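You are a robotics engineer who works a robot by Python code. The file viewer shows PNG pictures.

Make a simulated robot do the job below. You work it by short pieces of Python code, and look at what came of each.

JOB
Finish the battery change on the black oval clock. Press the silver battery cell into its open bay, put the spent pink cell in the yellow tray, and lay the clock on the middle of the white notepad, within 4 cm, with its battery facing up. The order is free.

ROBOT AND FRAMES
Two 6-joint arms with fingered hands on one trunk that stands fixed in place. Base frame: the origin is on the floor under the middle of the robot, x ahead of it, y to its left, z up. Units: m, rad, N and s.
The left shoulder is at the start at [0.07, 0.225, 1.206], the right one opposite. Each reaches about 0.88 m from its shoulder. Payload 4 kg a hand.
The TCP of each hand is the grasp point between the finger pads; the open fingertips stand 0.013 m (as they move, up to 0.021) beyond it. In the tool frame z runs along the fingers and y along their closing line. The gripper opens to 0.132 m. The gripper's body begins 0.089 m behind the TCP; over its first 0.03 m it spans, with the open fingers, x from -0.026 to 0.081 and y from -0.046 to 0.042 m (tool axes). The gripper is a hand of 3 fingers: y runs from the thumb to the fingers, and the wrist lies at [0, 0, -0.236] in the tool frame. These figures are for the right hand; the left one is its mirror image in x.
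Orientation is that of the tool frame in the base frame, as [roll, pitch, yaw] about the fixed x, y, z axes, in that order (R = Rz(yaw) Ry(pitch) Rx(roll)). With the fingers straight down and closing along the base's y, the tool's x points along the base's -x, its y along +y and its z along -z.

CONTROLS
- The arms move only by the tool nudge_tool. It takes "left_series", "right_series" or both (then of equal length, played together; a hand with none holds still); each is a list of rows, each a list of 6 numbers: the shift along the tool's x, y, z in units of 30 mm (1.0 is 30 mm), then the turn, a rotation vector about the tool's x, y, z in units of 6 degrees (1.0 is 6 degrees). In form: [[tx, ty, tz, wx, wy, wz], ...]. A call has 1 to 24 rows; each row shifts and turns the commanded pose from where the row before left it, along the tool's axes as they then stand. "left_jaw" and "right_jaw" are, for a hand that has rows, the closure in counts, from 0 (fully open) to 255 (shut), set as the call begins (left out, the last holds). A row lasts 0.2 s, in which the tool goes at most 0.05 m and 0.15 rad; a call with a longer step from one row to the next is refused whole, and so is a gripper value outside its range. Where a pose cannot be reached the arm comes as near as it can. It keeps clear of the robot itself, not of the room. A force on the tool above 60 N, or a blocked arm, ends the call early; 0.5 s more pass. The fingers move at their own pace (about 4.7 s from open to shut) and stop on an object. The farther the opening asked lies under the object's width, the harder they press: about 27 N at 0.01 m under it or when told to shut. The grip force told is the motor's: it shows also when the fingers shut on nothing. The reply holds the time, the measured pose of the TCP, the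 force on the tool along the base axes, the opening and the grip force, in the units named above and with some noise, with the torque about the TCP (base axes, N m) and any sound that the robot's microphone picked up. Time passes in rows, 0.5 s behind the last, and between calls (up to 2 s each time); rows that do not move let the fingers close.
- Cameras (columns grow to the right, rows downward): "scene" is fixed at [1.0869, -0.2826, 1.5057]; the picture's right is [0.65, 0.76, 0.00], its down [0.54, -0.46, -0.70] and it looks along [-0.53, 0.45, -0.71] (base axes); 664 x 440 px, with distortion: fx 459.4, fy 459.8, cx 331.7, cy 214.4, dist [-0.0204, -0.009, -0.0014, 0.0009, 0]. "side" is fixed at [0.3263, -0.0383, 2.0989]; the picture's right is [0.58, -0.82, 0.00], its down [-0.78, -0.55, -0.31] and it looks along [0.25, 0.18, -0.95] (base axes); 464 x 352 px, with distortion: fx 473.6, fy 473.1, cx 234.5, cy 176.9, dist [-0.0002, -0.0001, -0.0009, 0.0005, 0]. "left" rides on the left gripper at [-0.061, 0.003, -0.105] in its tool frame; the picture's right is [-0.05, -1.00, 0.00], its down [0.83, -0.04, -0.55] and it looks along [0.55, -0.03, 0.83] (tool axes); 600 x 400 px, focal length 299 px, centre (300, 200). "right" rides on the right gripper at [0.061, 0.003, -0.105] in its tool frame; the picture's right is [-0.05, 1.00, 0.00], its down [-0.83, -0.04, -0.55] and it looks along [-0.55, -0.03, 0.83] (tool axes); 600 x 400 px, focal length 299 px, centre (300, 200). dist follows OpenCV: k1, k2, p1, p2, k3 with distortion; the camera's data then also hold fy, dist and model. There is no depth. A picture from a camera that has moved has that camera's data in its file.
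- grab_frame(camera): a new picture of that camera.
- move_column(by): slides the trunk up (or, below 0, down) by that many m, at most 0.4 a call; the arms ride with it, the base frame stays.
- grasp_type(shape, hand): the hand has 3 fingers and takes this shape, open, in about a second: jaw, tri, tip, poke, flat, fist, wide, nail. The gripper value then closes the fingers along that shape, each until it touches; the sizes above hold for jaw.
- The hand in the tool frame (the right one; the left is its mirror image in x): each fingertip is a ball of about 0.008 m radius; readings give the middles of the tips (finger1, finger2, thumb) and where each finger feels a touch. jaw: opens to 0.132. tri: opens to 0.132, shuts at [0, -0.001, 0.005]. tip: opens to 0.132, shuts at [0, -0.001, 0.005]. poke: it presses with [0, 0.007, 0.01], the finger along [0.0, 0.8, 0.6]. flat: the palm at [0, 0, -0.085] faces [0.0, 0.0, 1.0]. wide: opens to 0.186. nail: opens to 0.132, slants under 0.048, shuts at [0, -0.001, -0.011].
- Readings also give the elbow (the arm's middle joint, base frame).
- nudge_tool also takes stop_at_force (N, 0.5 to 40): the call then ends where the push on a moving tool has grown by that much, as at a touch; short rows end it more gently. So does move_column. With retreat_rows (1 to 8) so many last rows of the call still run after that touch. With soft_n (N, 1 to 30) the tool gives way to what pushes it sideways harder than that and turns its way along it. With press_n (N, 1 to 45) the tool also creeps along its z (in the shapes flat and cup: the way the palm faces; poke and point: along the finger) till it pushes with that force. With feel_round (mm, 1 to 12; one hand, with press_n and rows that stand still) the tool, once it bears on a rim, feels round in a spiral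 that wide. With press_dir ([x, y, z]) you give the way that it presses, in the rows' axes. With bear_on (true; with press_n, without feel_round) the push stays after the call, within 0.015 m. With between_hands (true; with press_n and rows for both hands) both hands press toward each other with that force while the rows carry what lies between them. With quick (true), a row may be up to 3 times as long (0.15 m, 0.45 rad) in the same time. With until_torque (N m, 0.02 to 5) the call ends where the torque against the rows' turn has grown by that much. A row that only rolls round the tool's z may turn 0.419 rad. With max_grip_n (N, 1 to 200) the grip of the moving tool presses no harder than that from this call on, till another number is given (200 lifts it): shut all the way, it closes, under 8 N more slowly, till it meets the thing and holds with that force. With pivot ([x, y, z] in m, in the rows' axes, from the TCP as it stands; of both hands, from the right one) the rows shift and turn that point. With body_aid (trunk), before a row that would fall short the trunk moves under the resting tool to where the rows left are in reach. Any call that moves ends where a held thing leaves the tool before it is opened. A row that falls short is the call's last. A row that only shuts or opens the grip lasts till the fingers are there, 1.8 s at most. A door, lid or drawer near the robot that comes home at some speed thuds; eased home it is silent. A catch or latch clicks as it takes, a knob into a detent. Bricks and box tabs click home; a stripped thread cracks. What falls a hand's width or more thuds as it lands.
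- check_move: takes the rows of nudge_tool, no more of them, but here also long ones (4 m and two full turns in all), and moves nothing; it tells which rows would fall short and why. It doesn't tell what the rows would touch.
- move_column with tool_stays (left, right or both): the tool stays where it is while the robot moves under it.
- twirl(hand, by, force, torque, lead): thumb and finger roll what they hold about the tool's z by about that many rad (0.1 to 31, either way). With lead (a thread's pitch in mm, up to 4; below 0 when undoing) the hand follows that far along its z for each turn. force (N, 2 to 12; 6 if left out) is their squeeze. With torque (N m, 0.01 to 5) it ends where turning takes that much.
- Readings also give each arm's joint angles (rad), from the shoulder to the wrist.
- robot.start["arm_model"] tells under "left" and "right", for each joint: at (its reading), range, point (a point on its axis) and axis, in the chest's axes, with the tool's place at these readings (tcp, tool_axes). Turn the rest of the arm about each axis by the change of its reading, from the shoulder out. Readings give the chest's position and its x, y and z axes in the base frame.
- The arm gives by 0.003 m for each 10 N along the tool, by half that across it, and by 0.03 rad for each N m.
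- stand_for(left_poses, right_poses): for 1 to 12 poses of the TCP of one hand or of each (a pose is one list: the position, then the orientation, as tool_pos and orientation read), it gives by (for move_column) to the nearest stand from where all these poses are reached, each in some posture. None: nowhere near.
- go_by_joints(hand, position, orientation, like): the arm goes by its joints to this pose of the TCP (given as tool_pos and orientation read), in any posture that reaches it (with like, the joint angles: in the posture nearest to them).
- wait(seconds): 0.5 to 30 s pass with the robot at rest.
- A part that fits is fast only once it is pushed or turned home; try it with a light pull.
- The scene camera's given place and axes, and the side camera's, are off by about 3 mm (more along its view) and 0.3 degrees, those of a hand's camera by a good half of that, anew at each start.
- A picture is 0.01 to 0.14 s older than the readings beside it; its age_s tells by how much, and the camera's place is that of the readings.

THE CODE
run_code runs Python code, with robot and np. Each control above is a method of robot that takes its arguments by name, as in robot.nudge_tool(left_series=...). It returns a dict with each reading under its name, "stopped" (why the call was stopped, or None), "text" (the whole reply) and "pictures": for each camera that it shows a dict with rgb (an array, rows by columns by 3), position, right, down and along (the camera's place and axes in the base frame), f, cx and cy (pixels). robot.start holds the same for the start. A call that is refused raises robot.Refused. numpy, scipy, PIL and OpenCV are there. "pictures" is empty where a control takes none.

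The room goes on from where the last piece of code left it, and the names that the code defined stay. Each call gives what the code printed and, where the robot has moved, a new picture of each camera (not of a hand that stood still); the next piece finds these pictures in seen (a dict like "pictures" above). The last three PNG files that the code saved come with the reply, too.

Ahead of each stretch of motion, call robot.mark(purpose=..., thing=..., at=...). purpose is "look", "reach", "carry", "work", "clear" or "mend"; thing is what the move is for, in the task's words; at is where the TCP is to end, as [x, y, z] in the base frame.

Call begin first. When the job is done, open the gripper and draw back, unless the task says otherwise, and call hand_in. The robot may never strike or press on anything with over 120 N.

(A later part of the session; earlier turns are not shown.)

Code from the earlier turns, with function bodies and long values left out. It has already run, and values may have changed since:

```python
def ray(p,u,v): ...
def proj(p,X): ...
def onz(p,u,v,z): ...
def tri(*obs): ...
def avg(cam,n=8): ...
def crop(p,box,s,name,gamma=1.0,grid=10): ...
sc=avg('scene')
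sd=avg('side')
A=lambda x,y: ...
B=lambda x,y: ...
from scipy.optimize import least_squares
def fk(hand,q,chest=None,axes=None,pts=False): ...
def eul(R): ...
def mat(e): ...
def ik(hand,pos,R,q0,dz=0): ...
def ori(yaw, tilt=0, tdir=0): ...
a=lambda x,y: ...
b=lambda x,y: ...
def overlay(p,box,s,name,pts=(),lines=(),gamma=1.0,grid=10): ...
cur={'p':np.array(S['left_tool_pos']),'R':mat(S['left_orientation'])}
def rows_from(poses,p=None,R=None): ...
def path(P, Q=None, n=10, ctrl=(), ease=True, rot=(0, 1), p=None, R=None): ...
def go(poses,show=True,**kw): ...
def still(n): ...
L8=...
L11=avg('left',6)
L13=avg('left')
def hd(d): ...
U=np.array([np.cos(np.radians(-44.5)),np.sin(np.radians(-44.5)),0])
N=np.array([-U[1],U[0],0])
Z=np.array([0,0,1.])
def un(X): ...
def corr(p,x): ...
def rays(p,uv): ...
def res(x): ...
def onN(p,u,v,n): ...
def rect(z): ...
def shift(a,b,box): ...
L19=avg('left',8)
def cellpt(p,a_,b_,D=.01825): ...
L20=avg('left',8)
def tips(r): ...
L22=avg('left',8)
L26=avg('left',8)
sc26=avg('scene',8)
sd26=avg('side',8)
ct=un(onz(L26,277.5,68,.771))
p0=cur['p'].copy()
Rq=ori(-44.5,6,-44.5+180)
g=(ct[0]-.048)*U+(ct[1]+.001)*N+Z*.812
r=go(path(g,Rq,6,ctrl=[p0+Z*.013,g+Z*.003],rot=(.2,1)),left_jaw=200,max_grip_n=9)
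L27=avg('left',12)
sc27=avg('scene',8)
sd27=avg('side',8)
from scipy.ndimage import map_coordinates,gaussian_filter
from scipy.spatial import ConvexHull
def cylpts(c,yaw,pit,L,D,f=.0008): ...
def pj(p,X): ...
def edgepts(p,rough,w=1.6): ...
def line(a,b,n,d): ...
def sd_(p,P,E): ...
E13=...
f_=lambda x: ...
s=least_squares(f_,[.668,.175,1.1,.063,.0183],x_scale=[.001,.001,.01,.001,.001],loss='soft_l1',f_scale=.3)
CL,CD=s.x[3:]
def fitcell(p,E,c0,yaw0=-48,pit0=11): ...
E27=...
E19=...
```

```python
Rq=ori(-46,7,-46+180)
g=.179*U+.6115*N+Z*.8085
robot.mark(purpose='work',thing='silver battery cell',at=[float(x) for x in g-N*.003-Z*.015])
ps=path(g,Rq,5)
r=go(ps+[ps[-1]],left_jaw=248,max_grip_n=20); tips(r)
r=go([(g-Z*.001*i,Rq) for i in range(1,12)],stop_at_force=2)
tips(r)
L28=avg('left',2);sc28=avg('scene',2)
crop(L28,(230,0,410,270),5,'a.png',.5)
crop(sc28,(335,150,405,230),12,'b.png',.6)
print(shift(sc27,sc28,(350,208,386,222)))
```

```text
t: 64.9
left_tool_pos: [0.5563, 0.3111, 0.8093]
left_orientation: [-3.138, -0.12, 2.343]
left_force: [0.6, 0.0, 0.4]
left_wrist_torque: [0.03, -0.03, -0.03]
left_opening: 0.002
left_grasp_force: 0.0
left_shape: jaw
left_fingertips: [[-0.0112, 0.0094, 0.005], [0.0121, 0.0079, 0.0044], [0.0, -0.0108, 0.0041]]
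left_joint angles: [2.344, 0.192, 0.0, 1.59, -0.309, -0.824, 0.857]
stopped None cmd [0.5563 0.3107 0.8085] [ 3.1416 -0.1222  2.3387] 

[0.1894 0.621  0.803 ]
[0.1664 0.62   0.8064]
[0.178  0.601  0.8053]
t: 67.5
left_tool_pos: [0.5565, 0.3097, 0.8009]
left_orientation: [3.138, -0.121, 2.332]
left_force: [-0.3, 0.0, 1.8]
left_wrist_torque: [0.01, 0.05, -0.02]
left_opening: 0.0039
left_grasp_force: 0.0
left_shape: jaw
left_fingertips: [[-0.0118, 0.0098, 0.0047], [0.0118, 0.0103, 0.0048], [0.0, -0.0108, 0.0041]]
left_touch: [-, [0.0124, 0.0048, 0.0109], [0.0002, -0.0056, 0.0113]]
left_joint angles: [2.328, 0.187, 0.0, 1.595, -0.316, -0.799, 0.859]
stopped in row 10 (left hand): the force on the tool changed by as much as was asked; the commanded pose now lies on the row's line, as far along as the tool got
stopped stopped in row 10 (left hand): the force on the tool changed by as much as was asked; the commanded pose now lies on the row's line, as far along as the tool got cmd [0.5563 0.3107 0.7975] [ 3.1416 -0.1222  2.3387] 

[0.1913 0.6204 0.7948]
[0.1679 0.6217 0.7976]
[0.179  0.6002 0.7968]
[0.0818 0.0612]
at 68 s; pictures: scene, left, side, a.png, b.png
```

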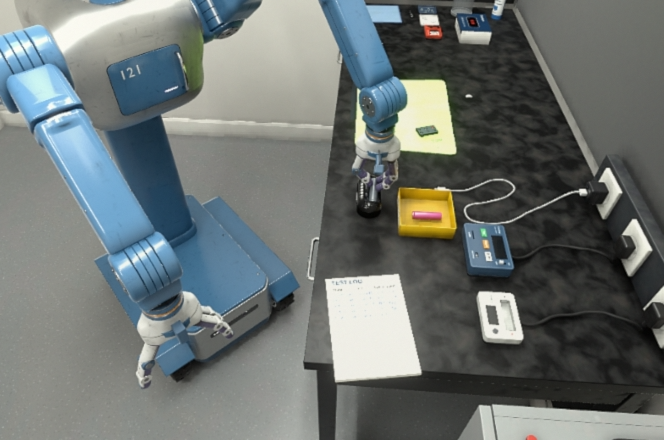

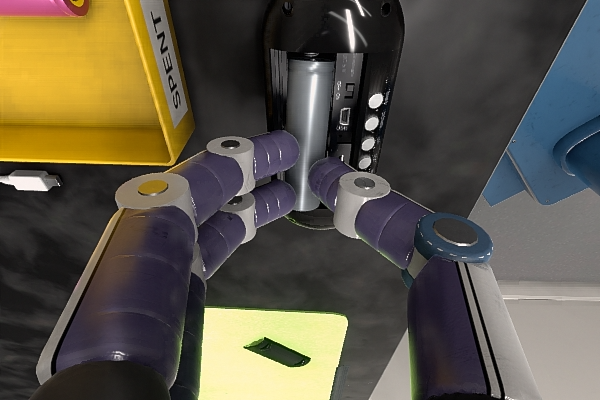

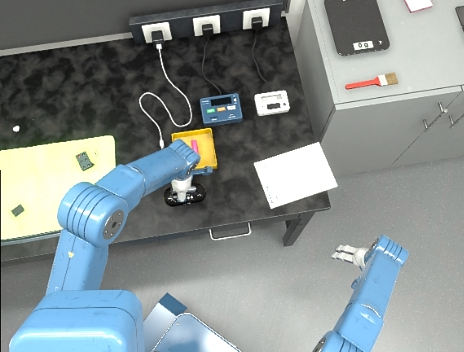

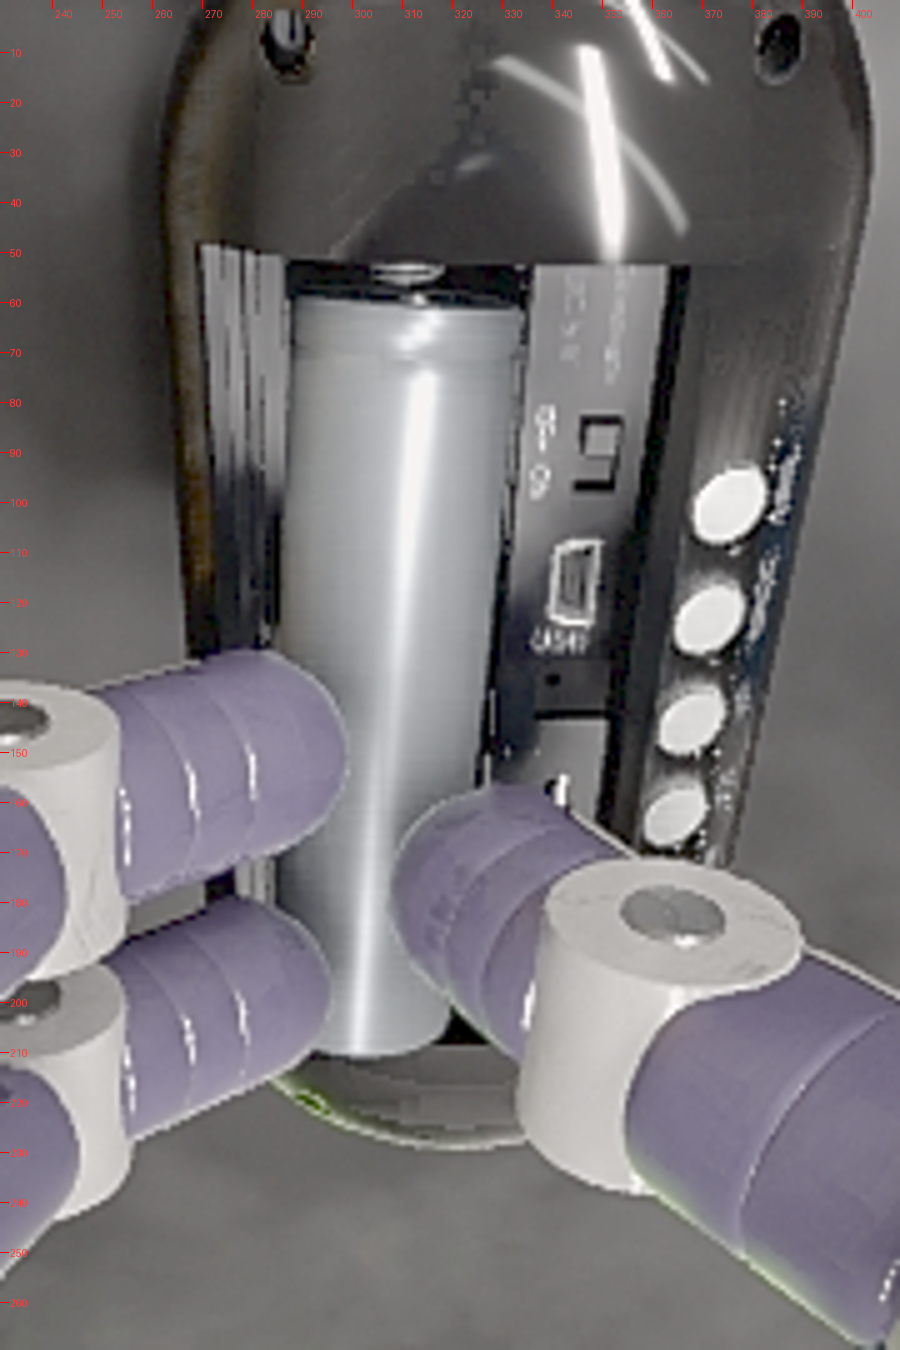

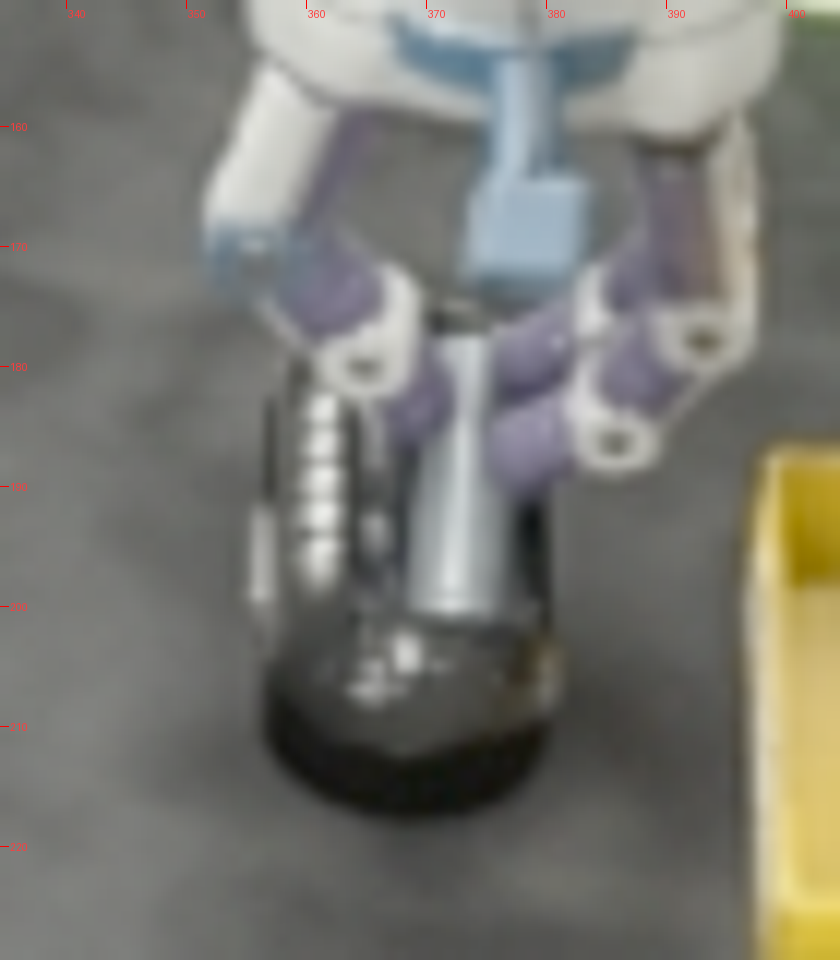

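```python
pT,RT=cur['p'].copy(),cur['R'].copy()
dirb=-Z-N*.08;dirb/=np.linalg.norm(dirb)
r=go(still(7),press_n=25,press_dir=[float(x) for x in RT.T@dirb]);tips(r)
L29=r['pictures'].get('left')
f2=cur['p']+cur['R']@np.array(r['left_fingertips'][1])
if f2[2]>.7925:
    p0=cur['p'].copy();Rk=cur['R'].copy();up=r['left_force'][2]*.0003+max(0,pT[2]-p0[2])*.7
    r=go([(p0+Z*up*i/2,Rk) for i in (1,2)]);tips(r)
L30=avg('left',1);sc30=avg('scene',1)
if L29: crop(L29,(230,0,410,270),5,'c.png',.5)
crop(L30,(230,0,410,270),5,'a.png',.5)
crop(sc30,(335,150,405,230),12,'b.png',.6)
print(shift(sc28,sc30,(350,208,386,222)))
```

```text
t: 69.5
left_tool_pos: [0.5547, 0.309, 0.791]
left_orientation: [3.134, -0.114, 2.332]
left_force: [-1.8, 3.3, 24.6]
left_mean force: [-2.17, 1.05, 16.27]
left_wrist_torque: [-0.24, 0.11, 0.01]
left_opening: 0.0046
left_grasp_force: 0.1
left_shape: jaw
left_fingertips: [[-0.012, 0.0105, 0.0064], [0.0118, 0.0103, 0.0048], [-0.0003, -0.0098, 0.0029]]
left_touch: [[-0.0146, 0.0082, 0.013], [0.0117, 0.0062, 0.0114], [-0.0044, -0.011, 0.0133]]
left_joint angles: [2.306, 0.187, 0.0, 1.593, -0.314, -0.775, 0.857]
stopped None cmd [0.5565 0.3097 0.8009] [ 3.138 -0.121  2.332] 

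[0.1906 0.6194 0.7834]
[0.1671 0.6199 0.7877]
[0.1787 0.5994 0.788 ]
[0.4042 0.0746]
at 69 s; pictures: scene, left, side, a.png, b.png
```

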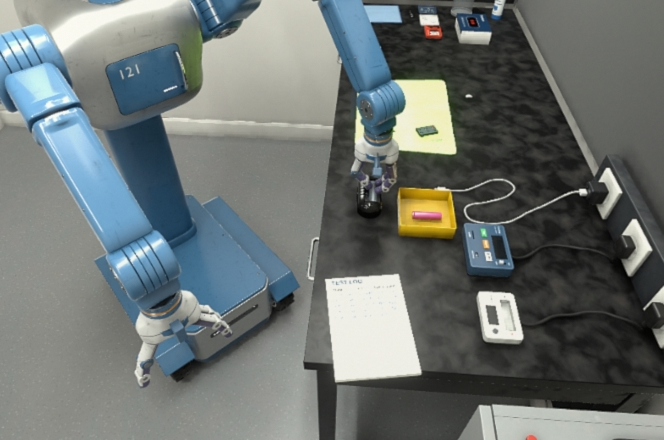

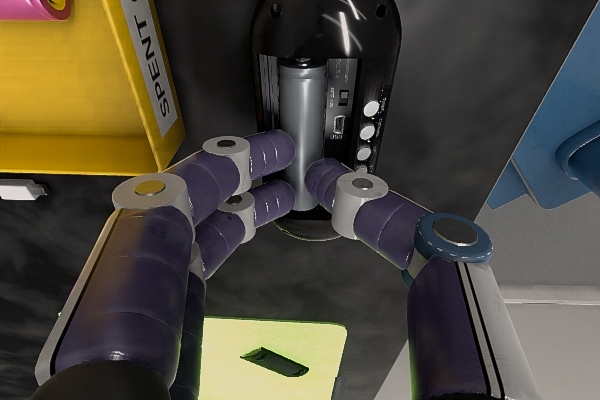

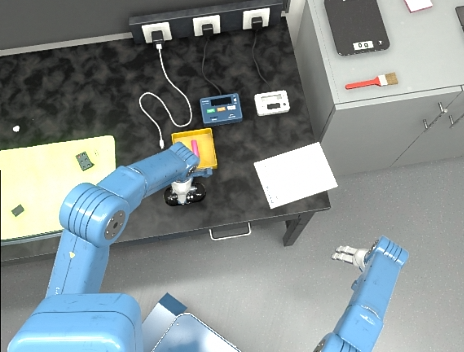

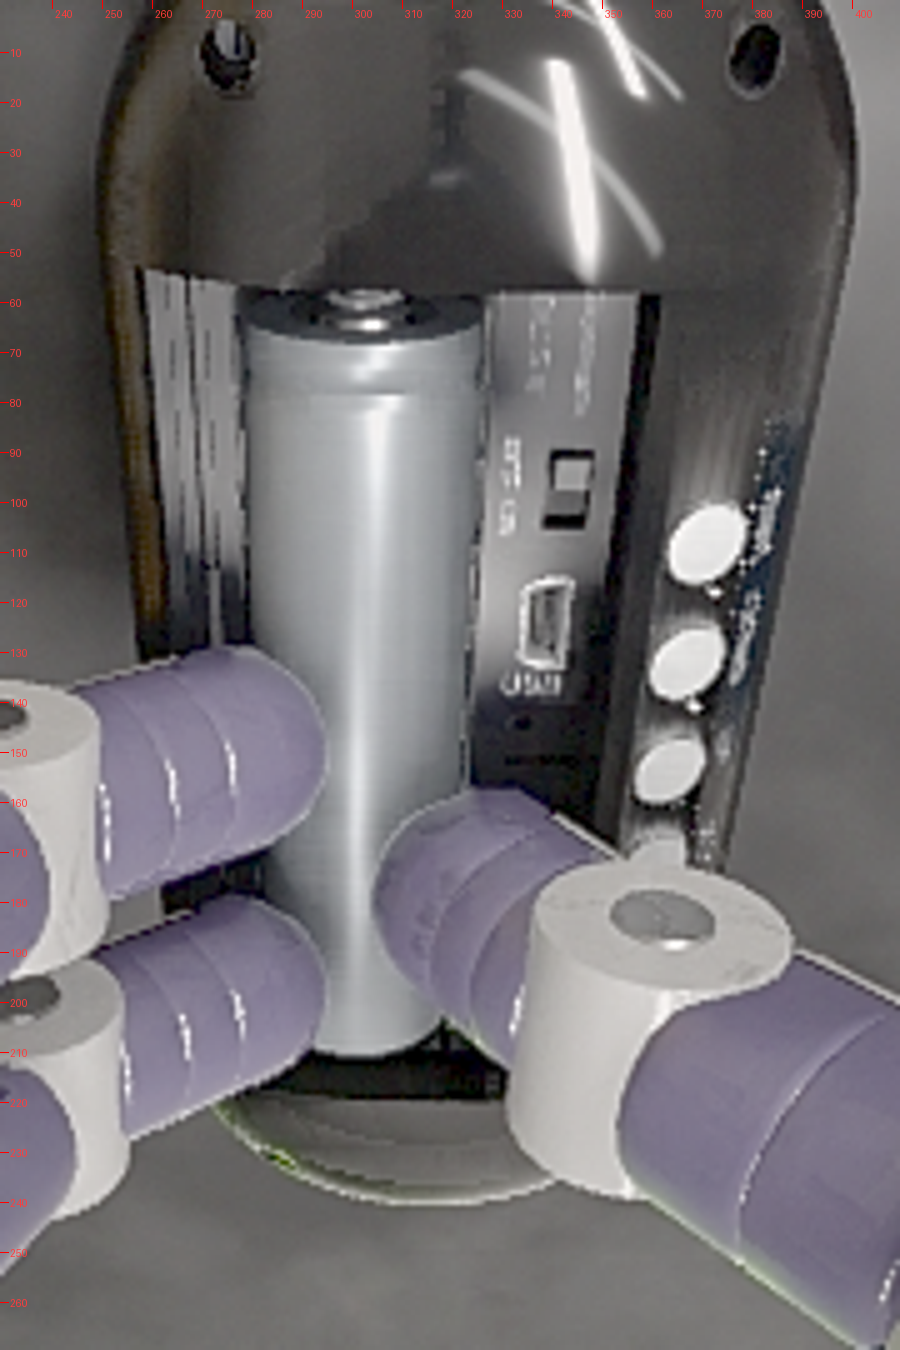

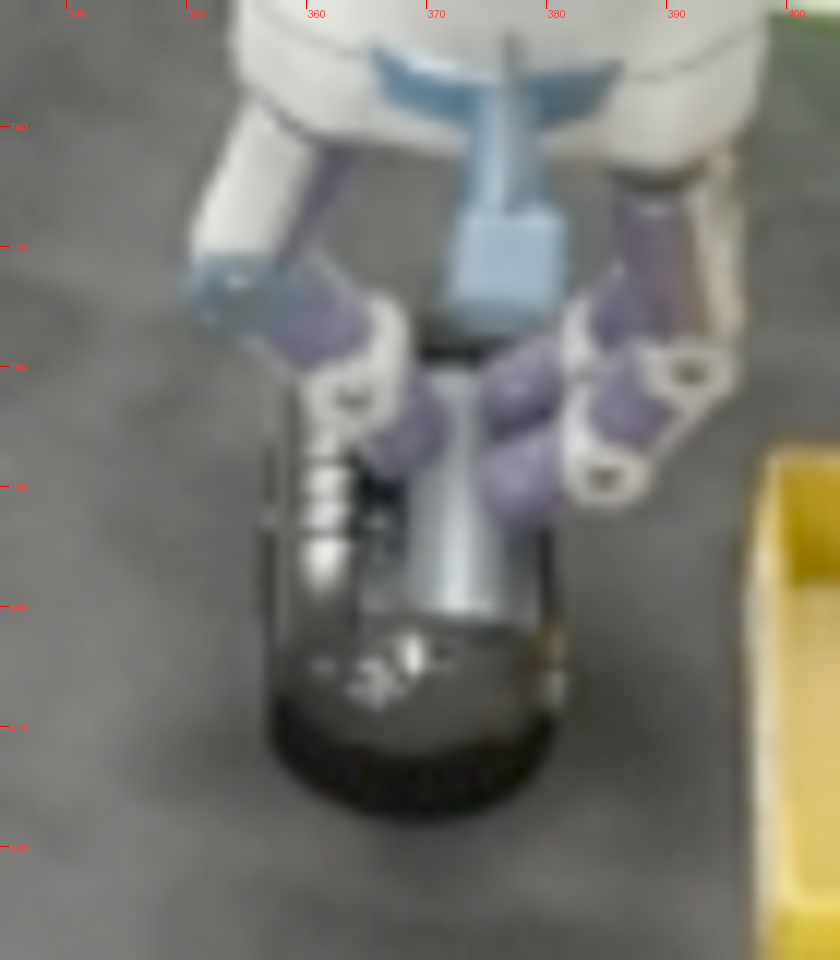

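```python
ct=un(onz(L30,302.7,61,.771));b1=onz(L30,371,108.3,.78);b3=onz(L30,363.5,153.5,.78);print(ct,un(b1),un(b3),hd(b1-b3))
p0=cur['p'].copy();Rq=ori(-44.5)
cur['p']=cur['p']-Z*.0074      # the command lies this much under the loaded hand
g=(ct[0]-.032)*U+(ct[1]+.0005)*N+Z*.801
robot.mark(purpose='work',thing='silver battery cell',at=[float(g[0]),float(g[1]),.792])
r=go(path(g,Rq,7,ctrl=[p0+Z*.012,g+Z*.005],rot=(.25,1)),left_jaw=254);tips(r)
L31=avg('left',10);sc31=avg('scene',4)
crop(L31,(230,20,410,280),5,'a.png',.5)
print(shift(sc30,sc31,(350,208,386,222)))
```

```text
[0.2209 0.6077 0.771 ] [0.2073 0.5818 0.78  ] [0.1877 0.5816 0.78  ] -43.898260902441486
t: 71.0
left_tool_pos: [0.5601, 0.3032, 0.8]
left_orientation: [3.141, -0.046, 2.353]
left_force: [-0.4, -0.5, -0.8]
left_wrist_torque: [0.01, 0.01, -0.02]
left_opening: 0.0
left_grasp_force: 15.3
left_shape: jaw
left_fingertips: [[-0.012, 0.0049, 0.0059], [0.0123, 0.0049, 0.005], [-0.0008, -0.0062, 0.0035]]
left_joint angles: [2.344, 0.208, 0.0, 1.621, -0.269, -0.74, 0.836]
stopped in row 5 (left hand): the held thing left the tool; the commanded pose is now the measured one
stopped stopped in row 5 (left hand): the held thing left the tool; the commanded pose is now the measured one cmd [0.561  0.3014 0.801 ] [3.1416 0.     2.3649] 

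[0.1987 0.6136 0.7936]
[0.1745 0.6139 0.7956]
[0.1875 0.6026 0.7965]
[-0.5224  0.3484]
at 71 s; pictures: scene, left, side, a.png
```

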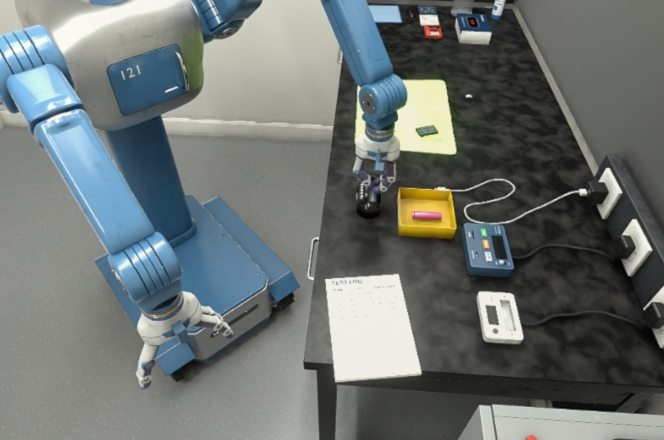

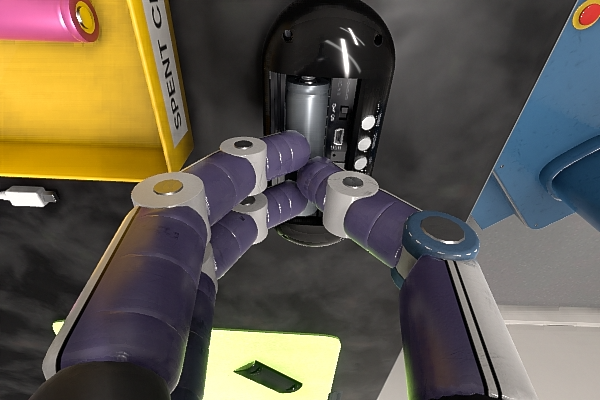

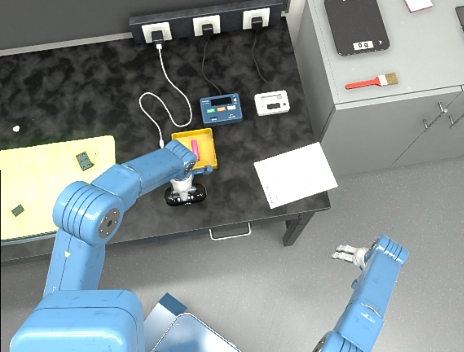

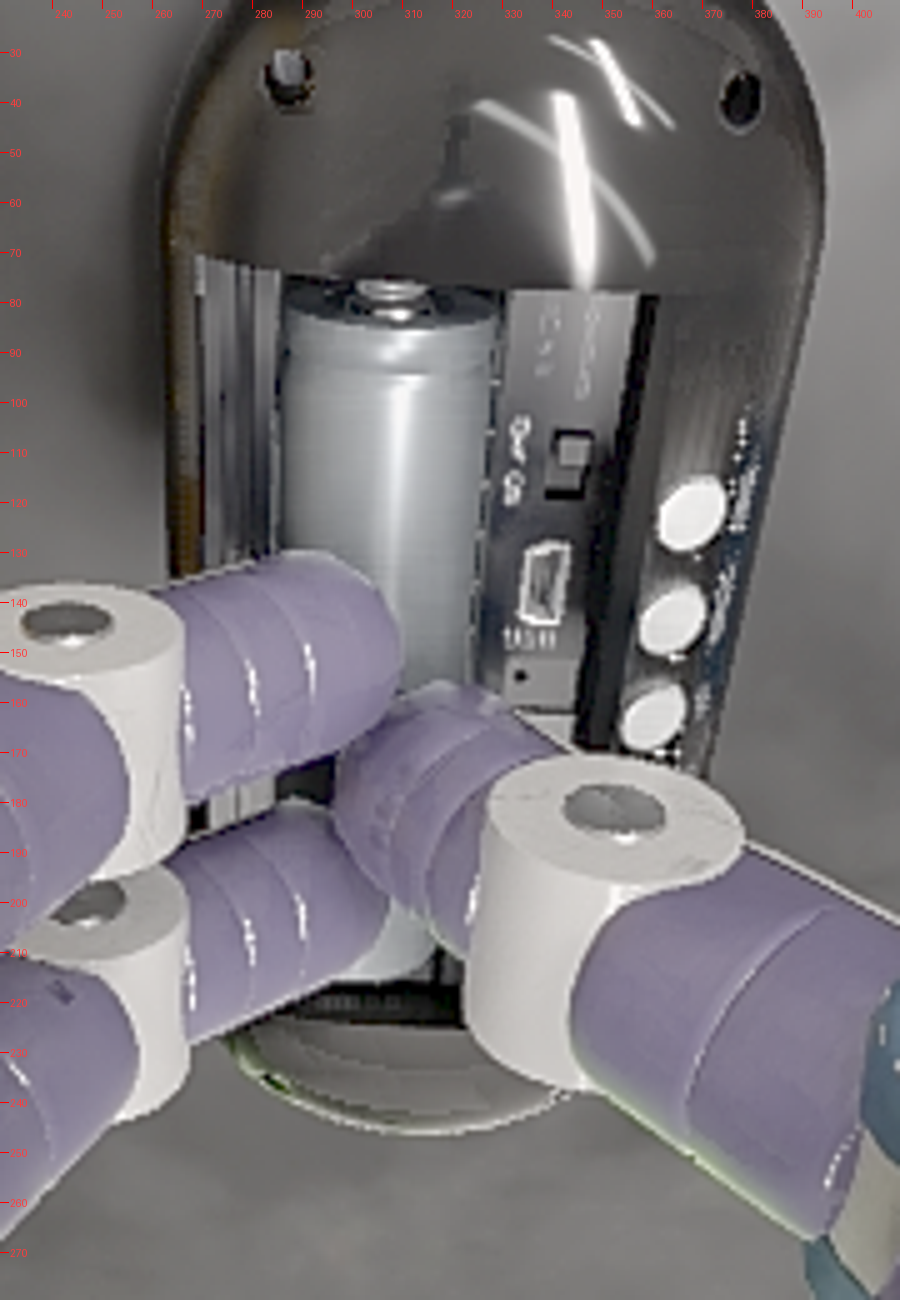

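```python
ct=un(onz(L31,308,79.5,.771));print(ct)
print('rim tops at .783',un(onz(L31,307,85.7,.783)),un(onz(L31,299,215.8,.783)))
g=(ct[0]-.0335)*U+(ct[1]+.0018)*N+Z*.7995
robot.mark(purpose='work',thing='silver battery cell',at=[float(g[0]),float(g[1]),.793])
r=go(path(g,Rq,2,ease=False)+[(g-Z*.001*i,Rq) for i in range(1,11)],stop_at_force=2.5);tips(r)
pT=cur['p'].copy()
r=go(still(8),press_n=28);tips(r)
L32=avg('left',1);sc32=avg('scene',1)
crop(L32,(230,20,410,280),5,'a.png',.5)
print(shift(sc31,sc32,(350,208,386,222)))
```

```text
[0.2231 0.6064 0.771 ]
rim tops at .783 [0.2239 0.6071 0.783 ] [0.1596 0.6076 0.783 ]
t: 72.9
left_tool_pos: [0.5631, 0.2986, 0.7969]
left_orientation: [-3.139, -0.005, 2.369]
left_force: [-0.4, -0.4, 1.4]
left_wrist_torque: [0.02, 0.02, -0.01]
left_opening: 0.0
left_grasp_force: 3.1
left_shape: jaw
left_fingertips: [[-0.0119, 0.0043, 0.0057], [0.0116, 0.0033, 0.0045], [0.0, -0.0048, 0.0027]]
left_joint angles: [2.353, 0.225, 0.0, 1.648, -0.248, -0.691, 0.824]
stopped in row 7 (left hand): the force on the tool changed by as much as was asked; the commanded pose now lies on the row's line, as far along as the tool got
stopped stopped in row 7 (left hand): the force on the tool changed by as much as was asked; the commanded pose now lies on the row's line, as far along as the tool got cmd [0.5615 0.3009 0.7895] [3.1416 0.     2.3649] 

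[0.2042 0.612  0.7911]
[0.1807 0.6109 0.7924]
[0.1923 0.6029 0.7942]
t: 74.6
left_tool_pos: [0.5638, 0.2994, 0.7925]
left_orientation: [3.131, 0.004, 2.365]
left_force: [-0.3, 4.4, 27.1]
left_mean force: [0.38, 3.65, 20.08]
left_wrist_torque: [0.03, 0.1, -0.05]
left_opening: 0.0
left_grasp_force: 5.0
left_shape: jaw
left_fingertips: [[-0.0123, 0.0019, 0.0034], [0.0121, 0.001, 0.0037], [0.0, -0.0048, 0.0027]]
left_touch: [[-0.0103, -0.0004, 0.0101], [0.0119, -0.0023, 0.0099], [0.0005, -0.0039, 0.009]]
left_joint angles: [2.334, 0.227, 0.0, 1.635, -0.251, -0.675, 0.824]
heard: snap
stopped None cmd [0.5631 0.2986 0.7969] [-3.139 -0.005  2.369] 

[0.2046 0.6107 0.7892]
[0.1802 0.6098 0.7888]
[0.1923 0.6039 0.7897]
[-0.2906  0.0857]
at 75 s; pictures: scene, left, side, a.png
```

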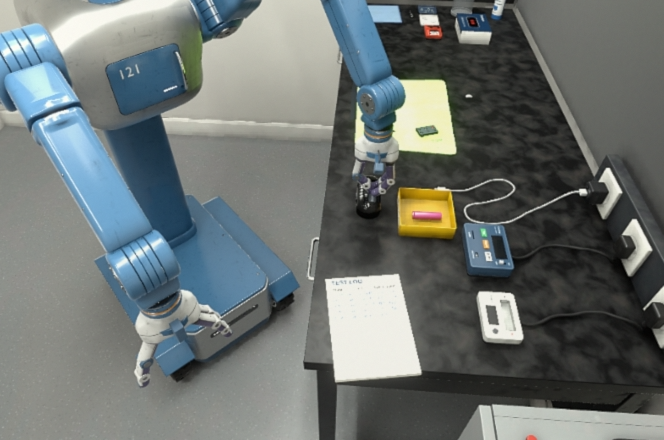

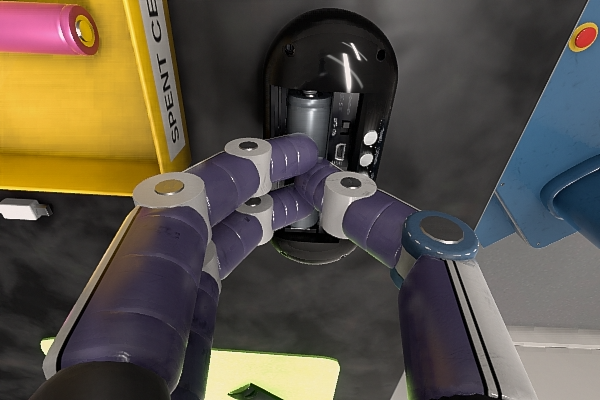

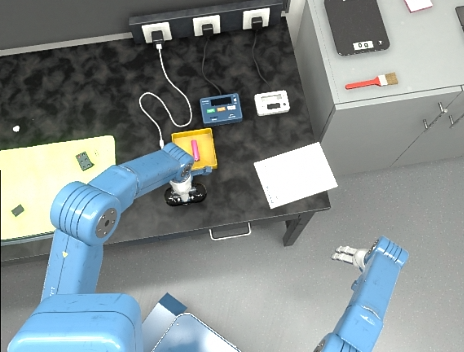

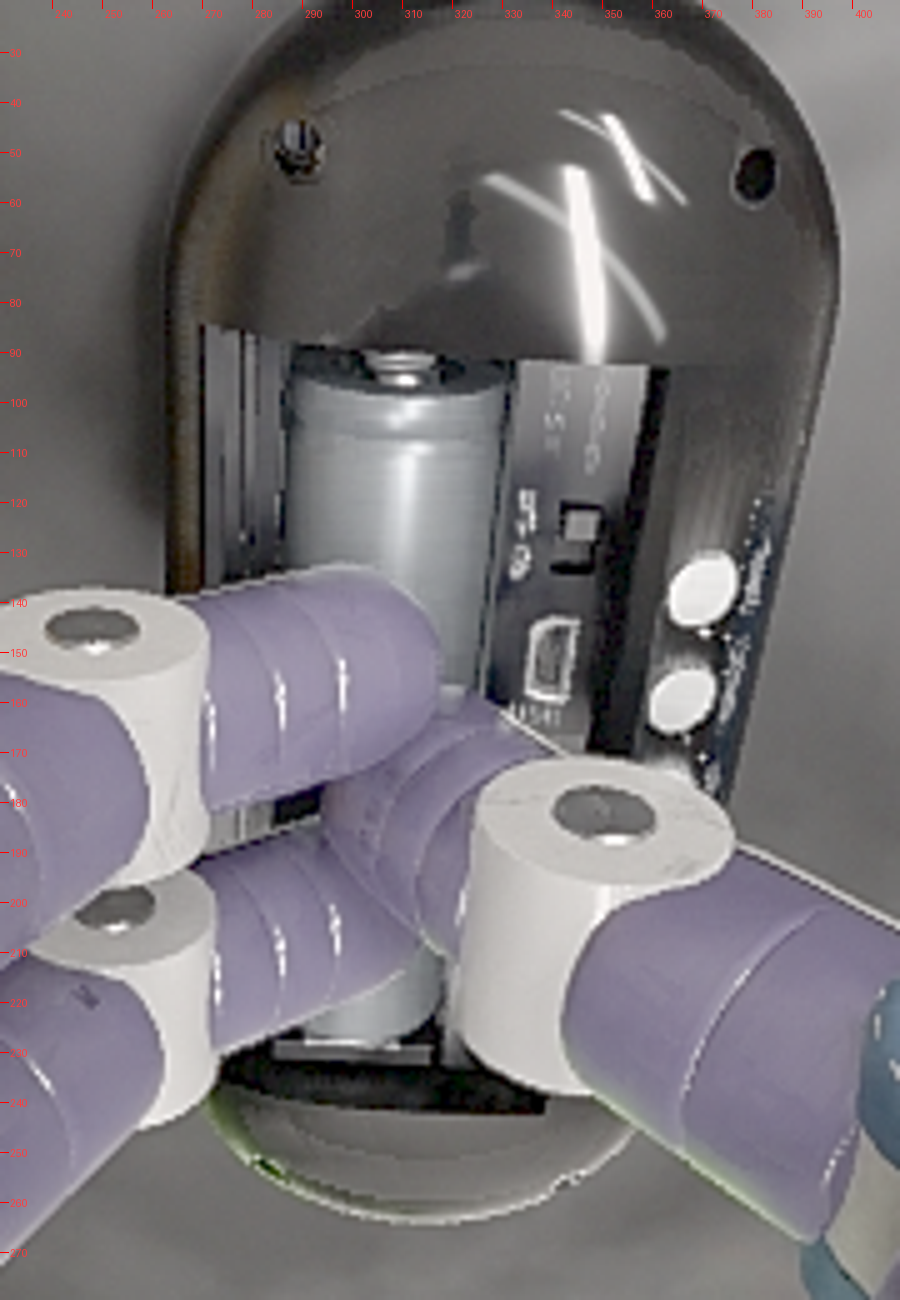

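```python
p0=cur['p'].copy();Rk=cur['R'].copy()
robot.mark(purpose='clear',thing='silver battery cell',at=[float(x) for x in p0+Z*.018])
r=go([(p0+Z*d,Rk) for d in [.005,.013,.021,.026]]);tips(r)
L33=avg('left',8);sc33=avg('scene',8)
print('side strip L22',[onN(L22,u,v,.5882-.0372) for u,v in [(287.5,122),(286.5,171)]],'nub U',.2287)
print('side strip L20',[onN(L20,u,v,.572-.0372) for u,v in [(321,110),(317,152)]])
for nm,p in [('scene',sc)]: print([onN(p,u,v,.5410-.0045) for u,v in [(343.7,194),(343.5,200.5)]], [onN(p,u,v,.5523-.0045) for u,v in [(348.8,184.5),(348.3,197.5)]])
print(tri((sc,343.7,194),(sd,186,213.2)),tri((sc,343.5,200.5),(sd,193.5,212)),tri((sc,348.5,191),(sd,188,207.2)))
for nm,p,uv in [('L8',L8,(440.5,34.5)),('L8',L8,(358.5,257.5)),('L11',L11,(438,13)),('L11',L11,(390,262))]: print(nm,onz(p,*uv,.7552))
crop(L22,(130,0,310,270),5,'a.png',.4)
crop(L33,(230,0,410,270),5,'b.png',.5)
```

```text
t: 75.9
left_tool_pos: [0.5625, 0.2992, 0.8059]
left_orientation: [-3.14, 0.004, 2.364]
left_force: [-0.1, -0.1, 0.3]
left_wrist_torque: [-0.01, 0.04, -0.02]
left_opening: 0.0
left_grasp_force: 2.6
left_shape: jaw
left_fingertips: [[-0.0122, 0.004, 0.0043], [0.0117, 0.0024, 0.005], [-0.0006, -0.0038, 0.0032]]
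left_joint angles: [2.375, 0.232, 0.0, 1.655, -0.25, -0.702, 0.819]
stopped None cmd [0.5638 0.2994 0.8185] [3.131 0.004 2.365] 

[0.2037 0.6116 0.8016]
[0.1798 0.6101 0.8008]
[0.1921 0.6039 0.8027]
side strip L22 [array([0.2131, 0.551 , 0.7705]), array([0.1829, 0.551 , 0.7588])] nub U 0.2287
side strip L20 [array([0.203 , 0.5348, 0.7507]), array([0.1778, 0.5348, 0.7502])]
[array([0.2913, 0.5365, 0.8678]), array([0.2933, 0.5365, 0.8514])] [array([0.3709, 0.5478, 0.9656]), array([0.374 , 0.5478, 0.9371])]
(array([0.5049, 0.2574, 0.7661]), [0.005218777343507981, 0.0052187773435080475]) (array([0.5206, 0.2424, 0.7655]), [0.004807241203528277, 0.004807241203528409]) (array([0.5195, 0.259 , 0.7851]), [0.005366906985953, 0.0053669069859529454])
L8 [0.7543 0.1862 0.7552]
L8 [0.6688 0.0642 0.7552]
L11 [0.7548 0.1868 0.7552]
L11 [0.6709 0.0591 0.7552]
at 85 s; pictures: scene, left, side, a.png, b.png
```

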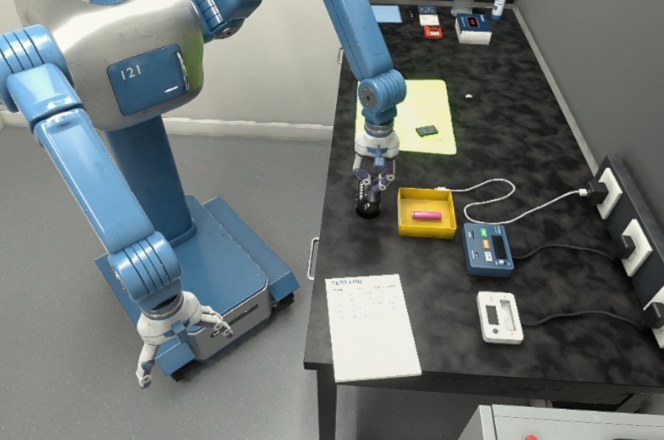

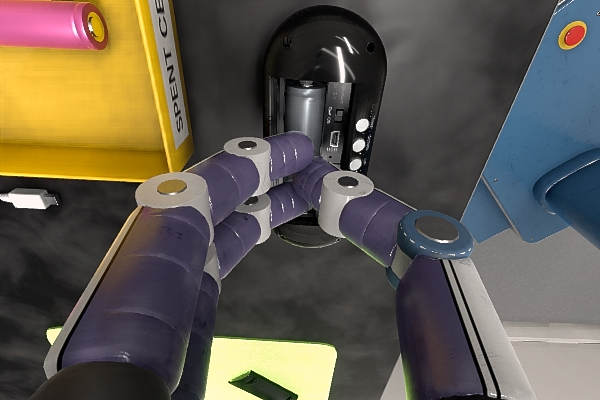

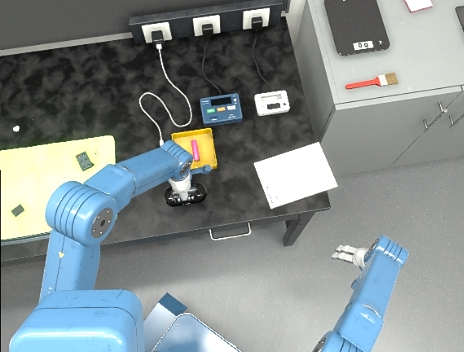

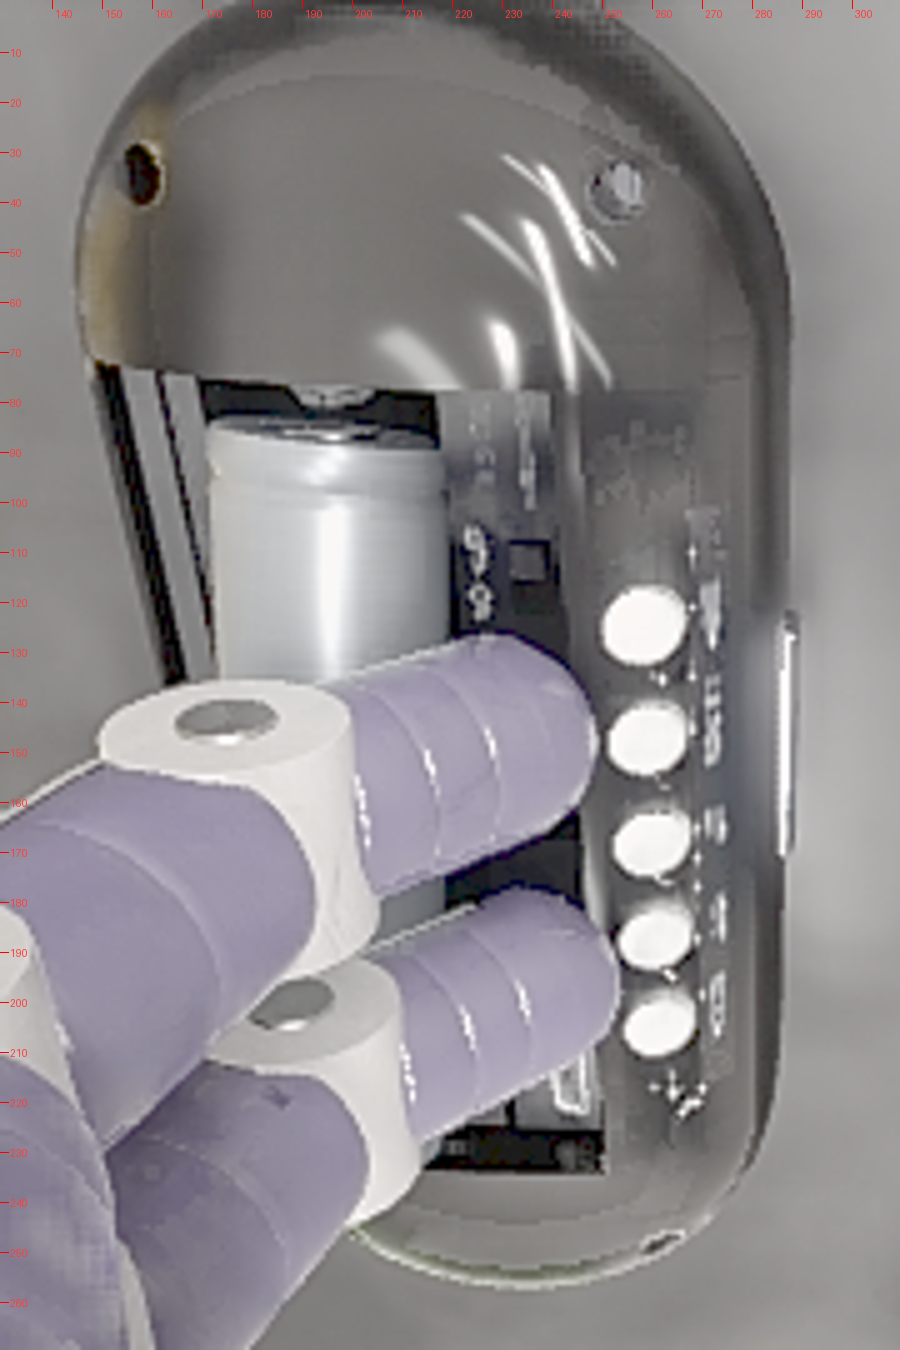

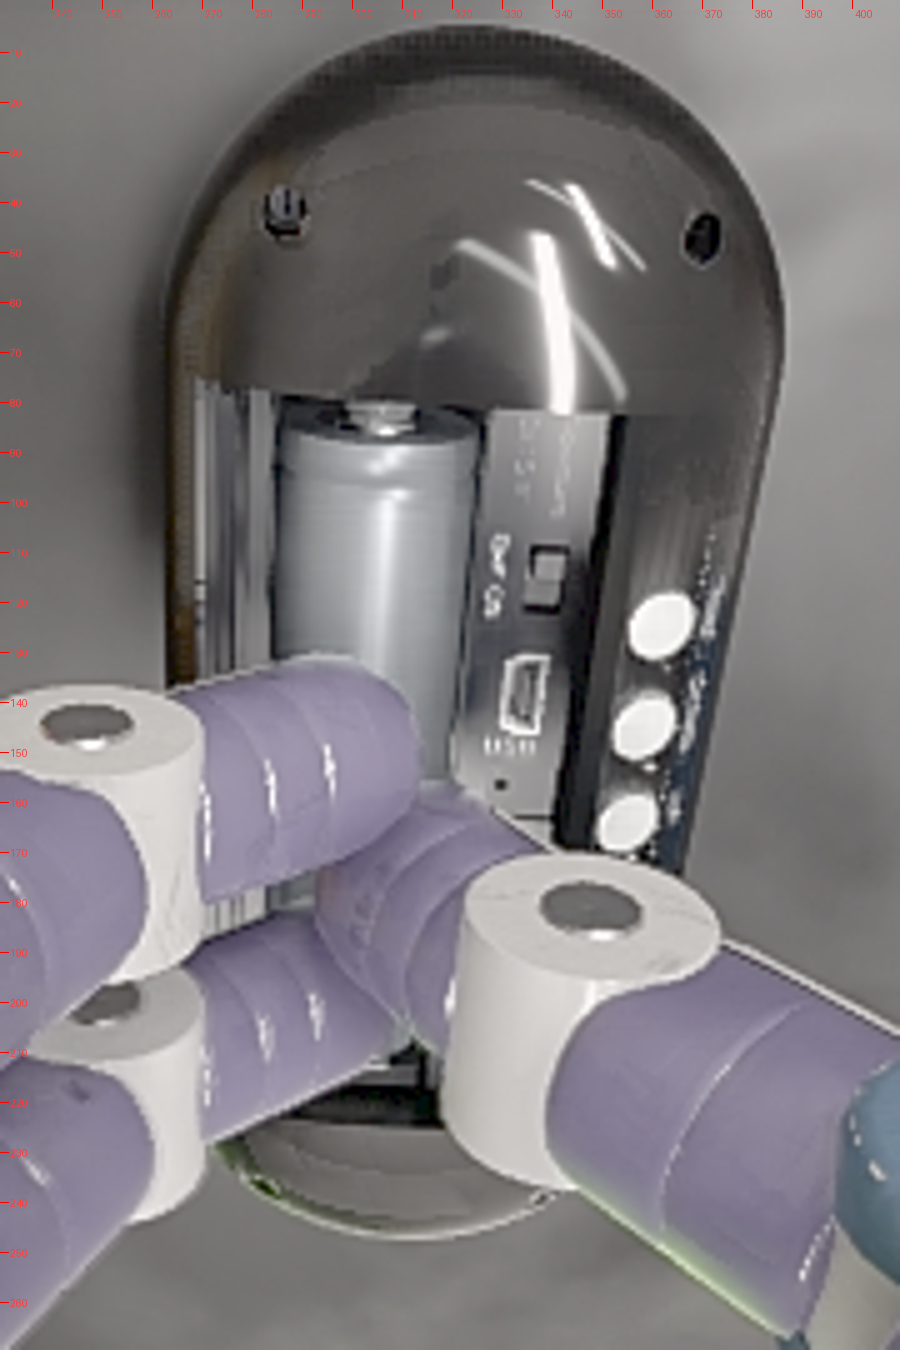

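```python
s1,s2=onz(L33,287,42,.7776),onz(L33,370.5,47,.7776);b1=onz(L33,362.7,124.5,.78);b3=onz(L33,355.5,164.5,.78)
print(un(s1),un(s2),un(b3),hd(b1-b3),hd(s1-s2)-90)
CC=(b3@U)*U+((s1+s2)/2@N)*N;print('clock centre',CC,un(CC))
PAD=np.array([.798,.0635,0])
TL=20;Rc=ori(-44.3,TL,-44.3)
g=CC-.019*U+Z*.7652-Rc@np.array([0,-.0005,.0049])
HP=-20;Rd=ori(HP,TL,HP);Ud=np.array([np.cos(np.radians(HP)),np.sin(np.radians(HP)),0])
for short in [0,.005,.01,.015]:
    gd=PAD-(.019+short)*Ud+Z*.772-Rd@np.array([0,-.0005,.0049])
    print(short,robot.check_move(left_series=rows_from([(g+Z*.04,Rc),(g,Rc),(g+Z*.04,Rc),(gd+Z*.035,Rd),(gd,Rd)]))['text'].split('\n')[0])
robot.mark(purpose='reach',thing='black oval clock',at=[float(x) for x in g])
p0=cur['p'].copy();pre=g+Z*.042
r=go(path(pre,Rc,12,ctrl=[p0+Z*.02,pre+Z*.012]),left_jaw=108);tips(r)
L34=avg('left',8);sc34=avg('scene',6);sd34=avg('side',6)
crop(L34,(190,50,410,350),4,'a.png',.5)
crop(sc34,(335,140,415,230),10,'b.png',.6)
```

```text
[0.2386 0.6145 0.7776] [0.2385 0.5814 0.7776] [0.1879 0.58   0.78  ] -45.03262767035748 -44.67522419029693
clock centre [0.5532 0.2948 0.    ] [0.1879 0.598  0.    ]
0 left hand would fall short: row 5 (row 5: the arm is stretched; short by 0.023 m and 0.0 rad; the last pose is in reach with the trunk moved by -0.05 m; with body_aid the robot looks for a place from which the rows are in reach)
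0.005 every row is in reach
0.01 every row is in reach
0.015 every row is in reach
t: 90.8
left_tool_pos: [0.5379, 0.3107, 0.8106]
left_orientation: [-3.135, 0.347, 2.366]
left_force: [-0.1, -0.2, 0.5]
left_wrist_torque: [0.01, 0.01, 0.01]
left_opening: 0.0757
left_grasp_force: 0.0
left_shape: jaw
left_fingertips: [[-0.0114, 0.0463, 0.0056], [0.0117, 0.0464, 0.0055], [0.0003, -0.0473, 0.0045]]
left_joint angles: [2.555, 0.625, 0.0, 1.916, -0.447, -0.422, 0.771]
stopped None cmd [0.5388 0.3096 0.8118] [3.1416 0.3491 2.3684] 

[0.1786 0.6449 0.8089]
[0.1568 0.645  0.8012]
[0.1671 0.5513 0.8066]
at 91 s; pictures: scene, left, side, a.png, b.png
```

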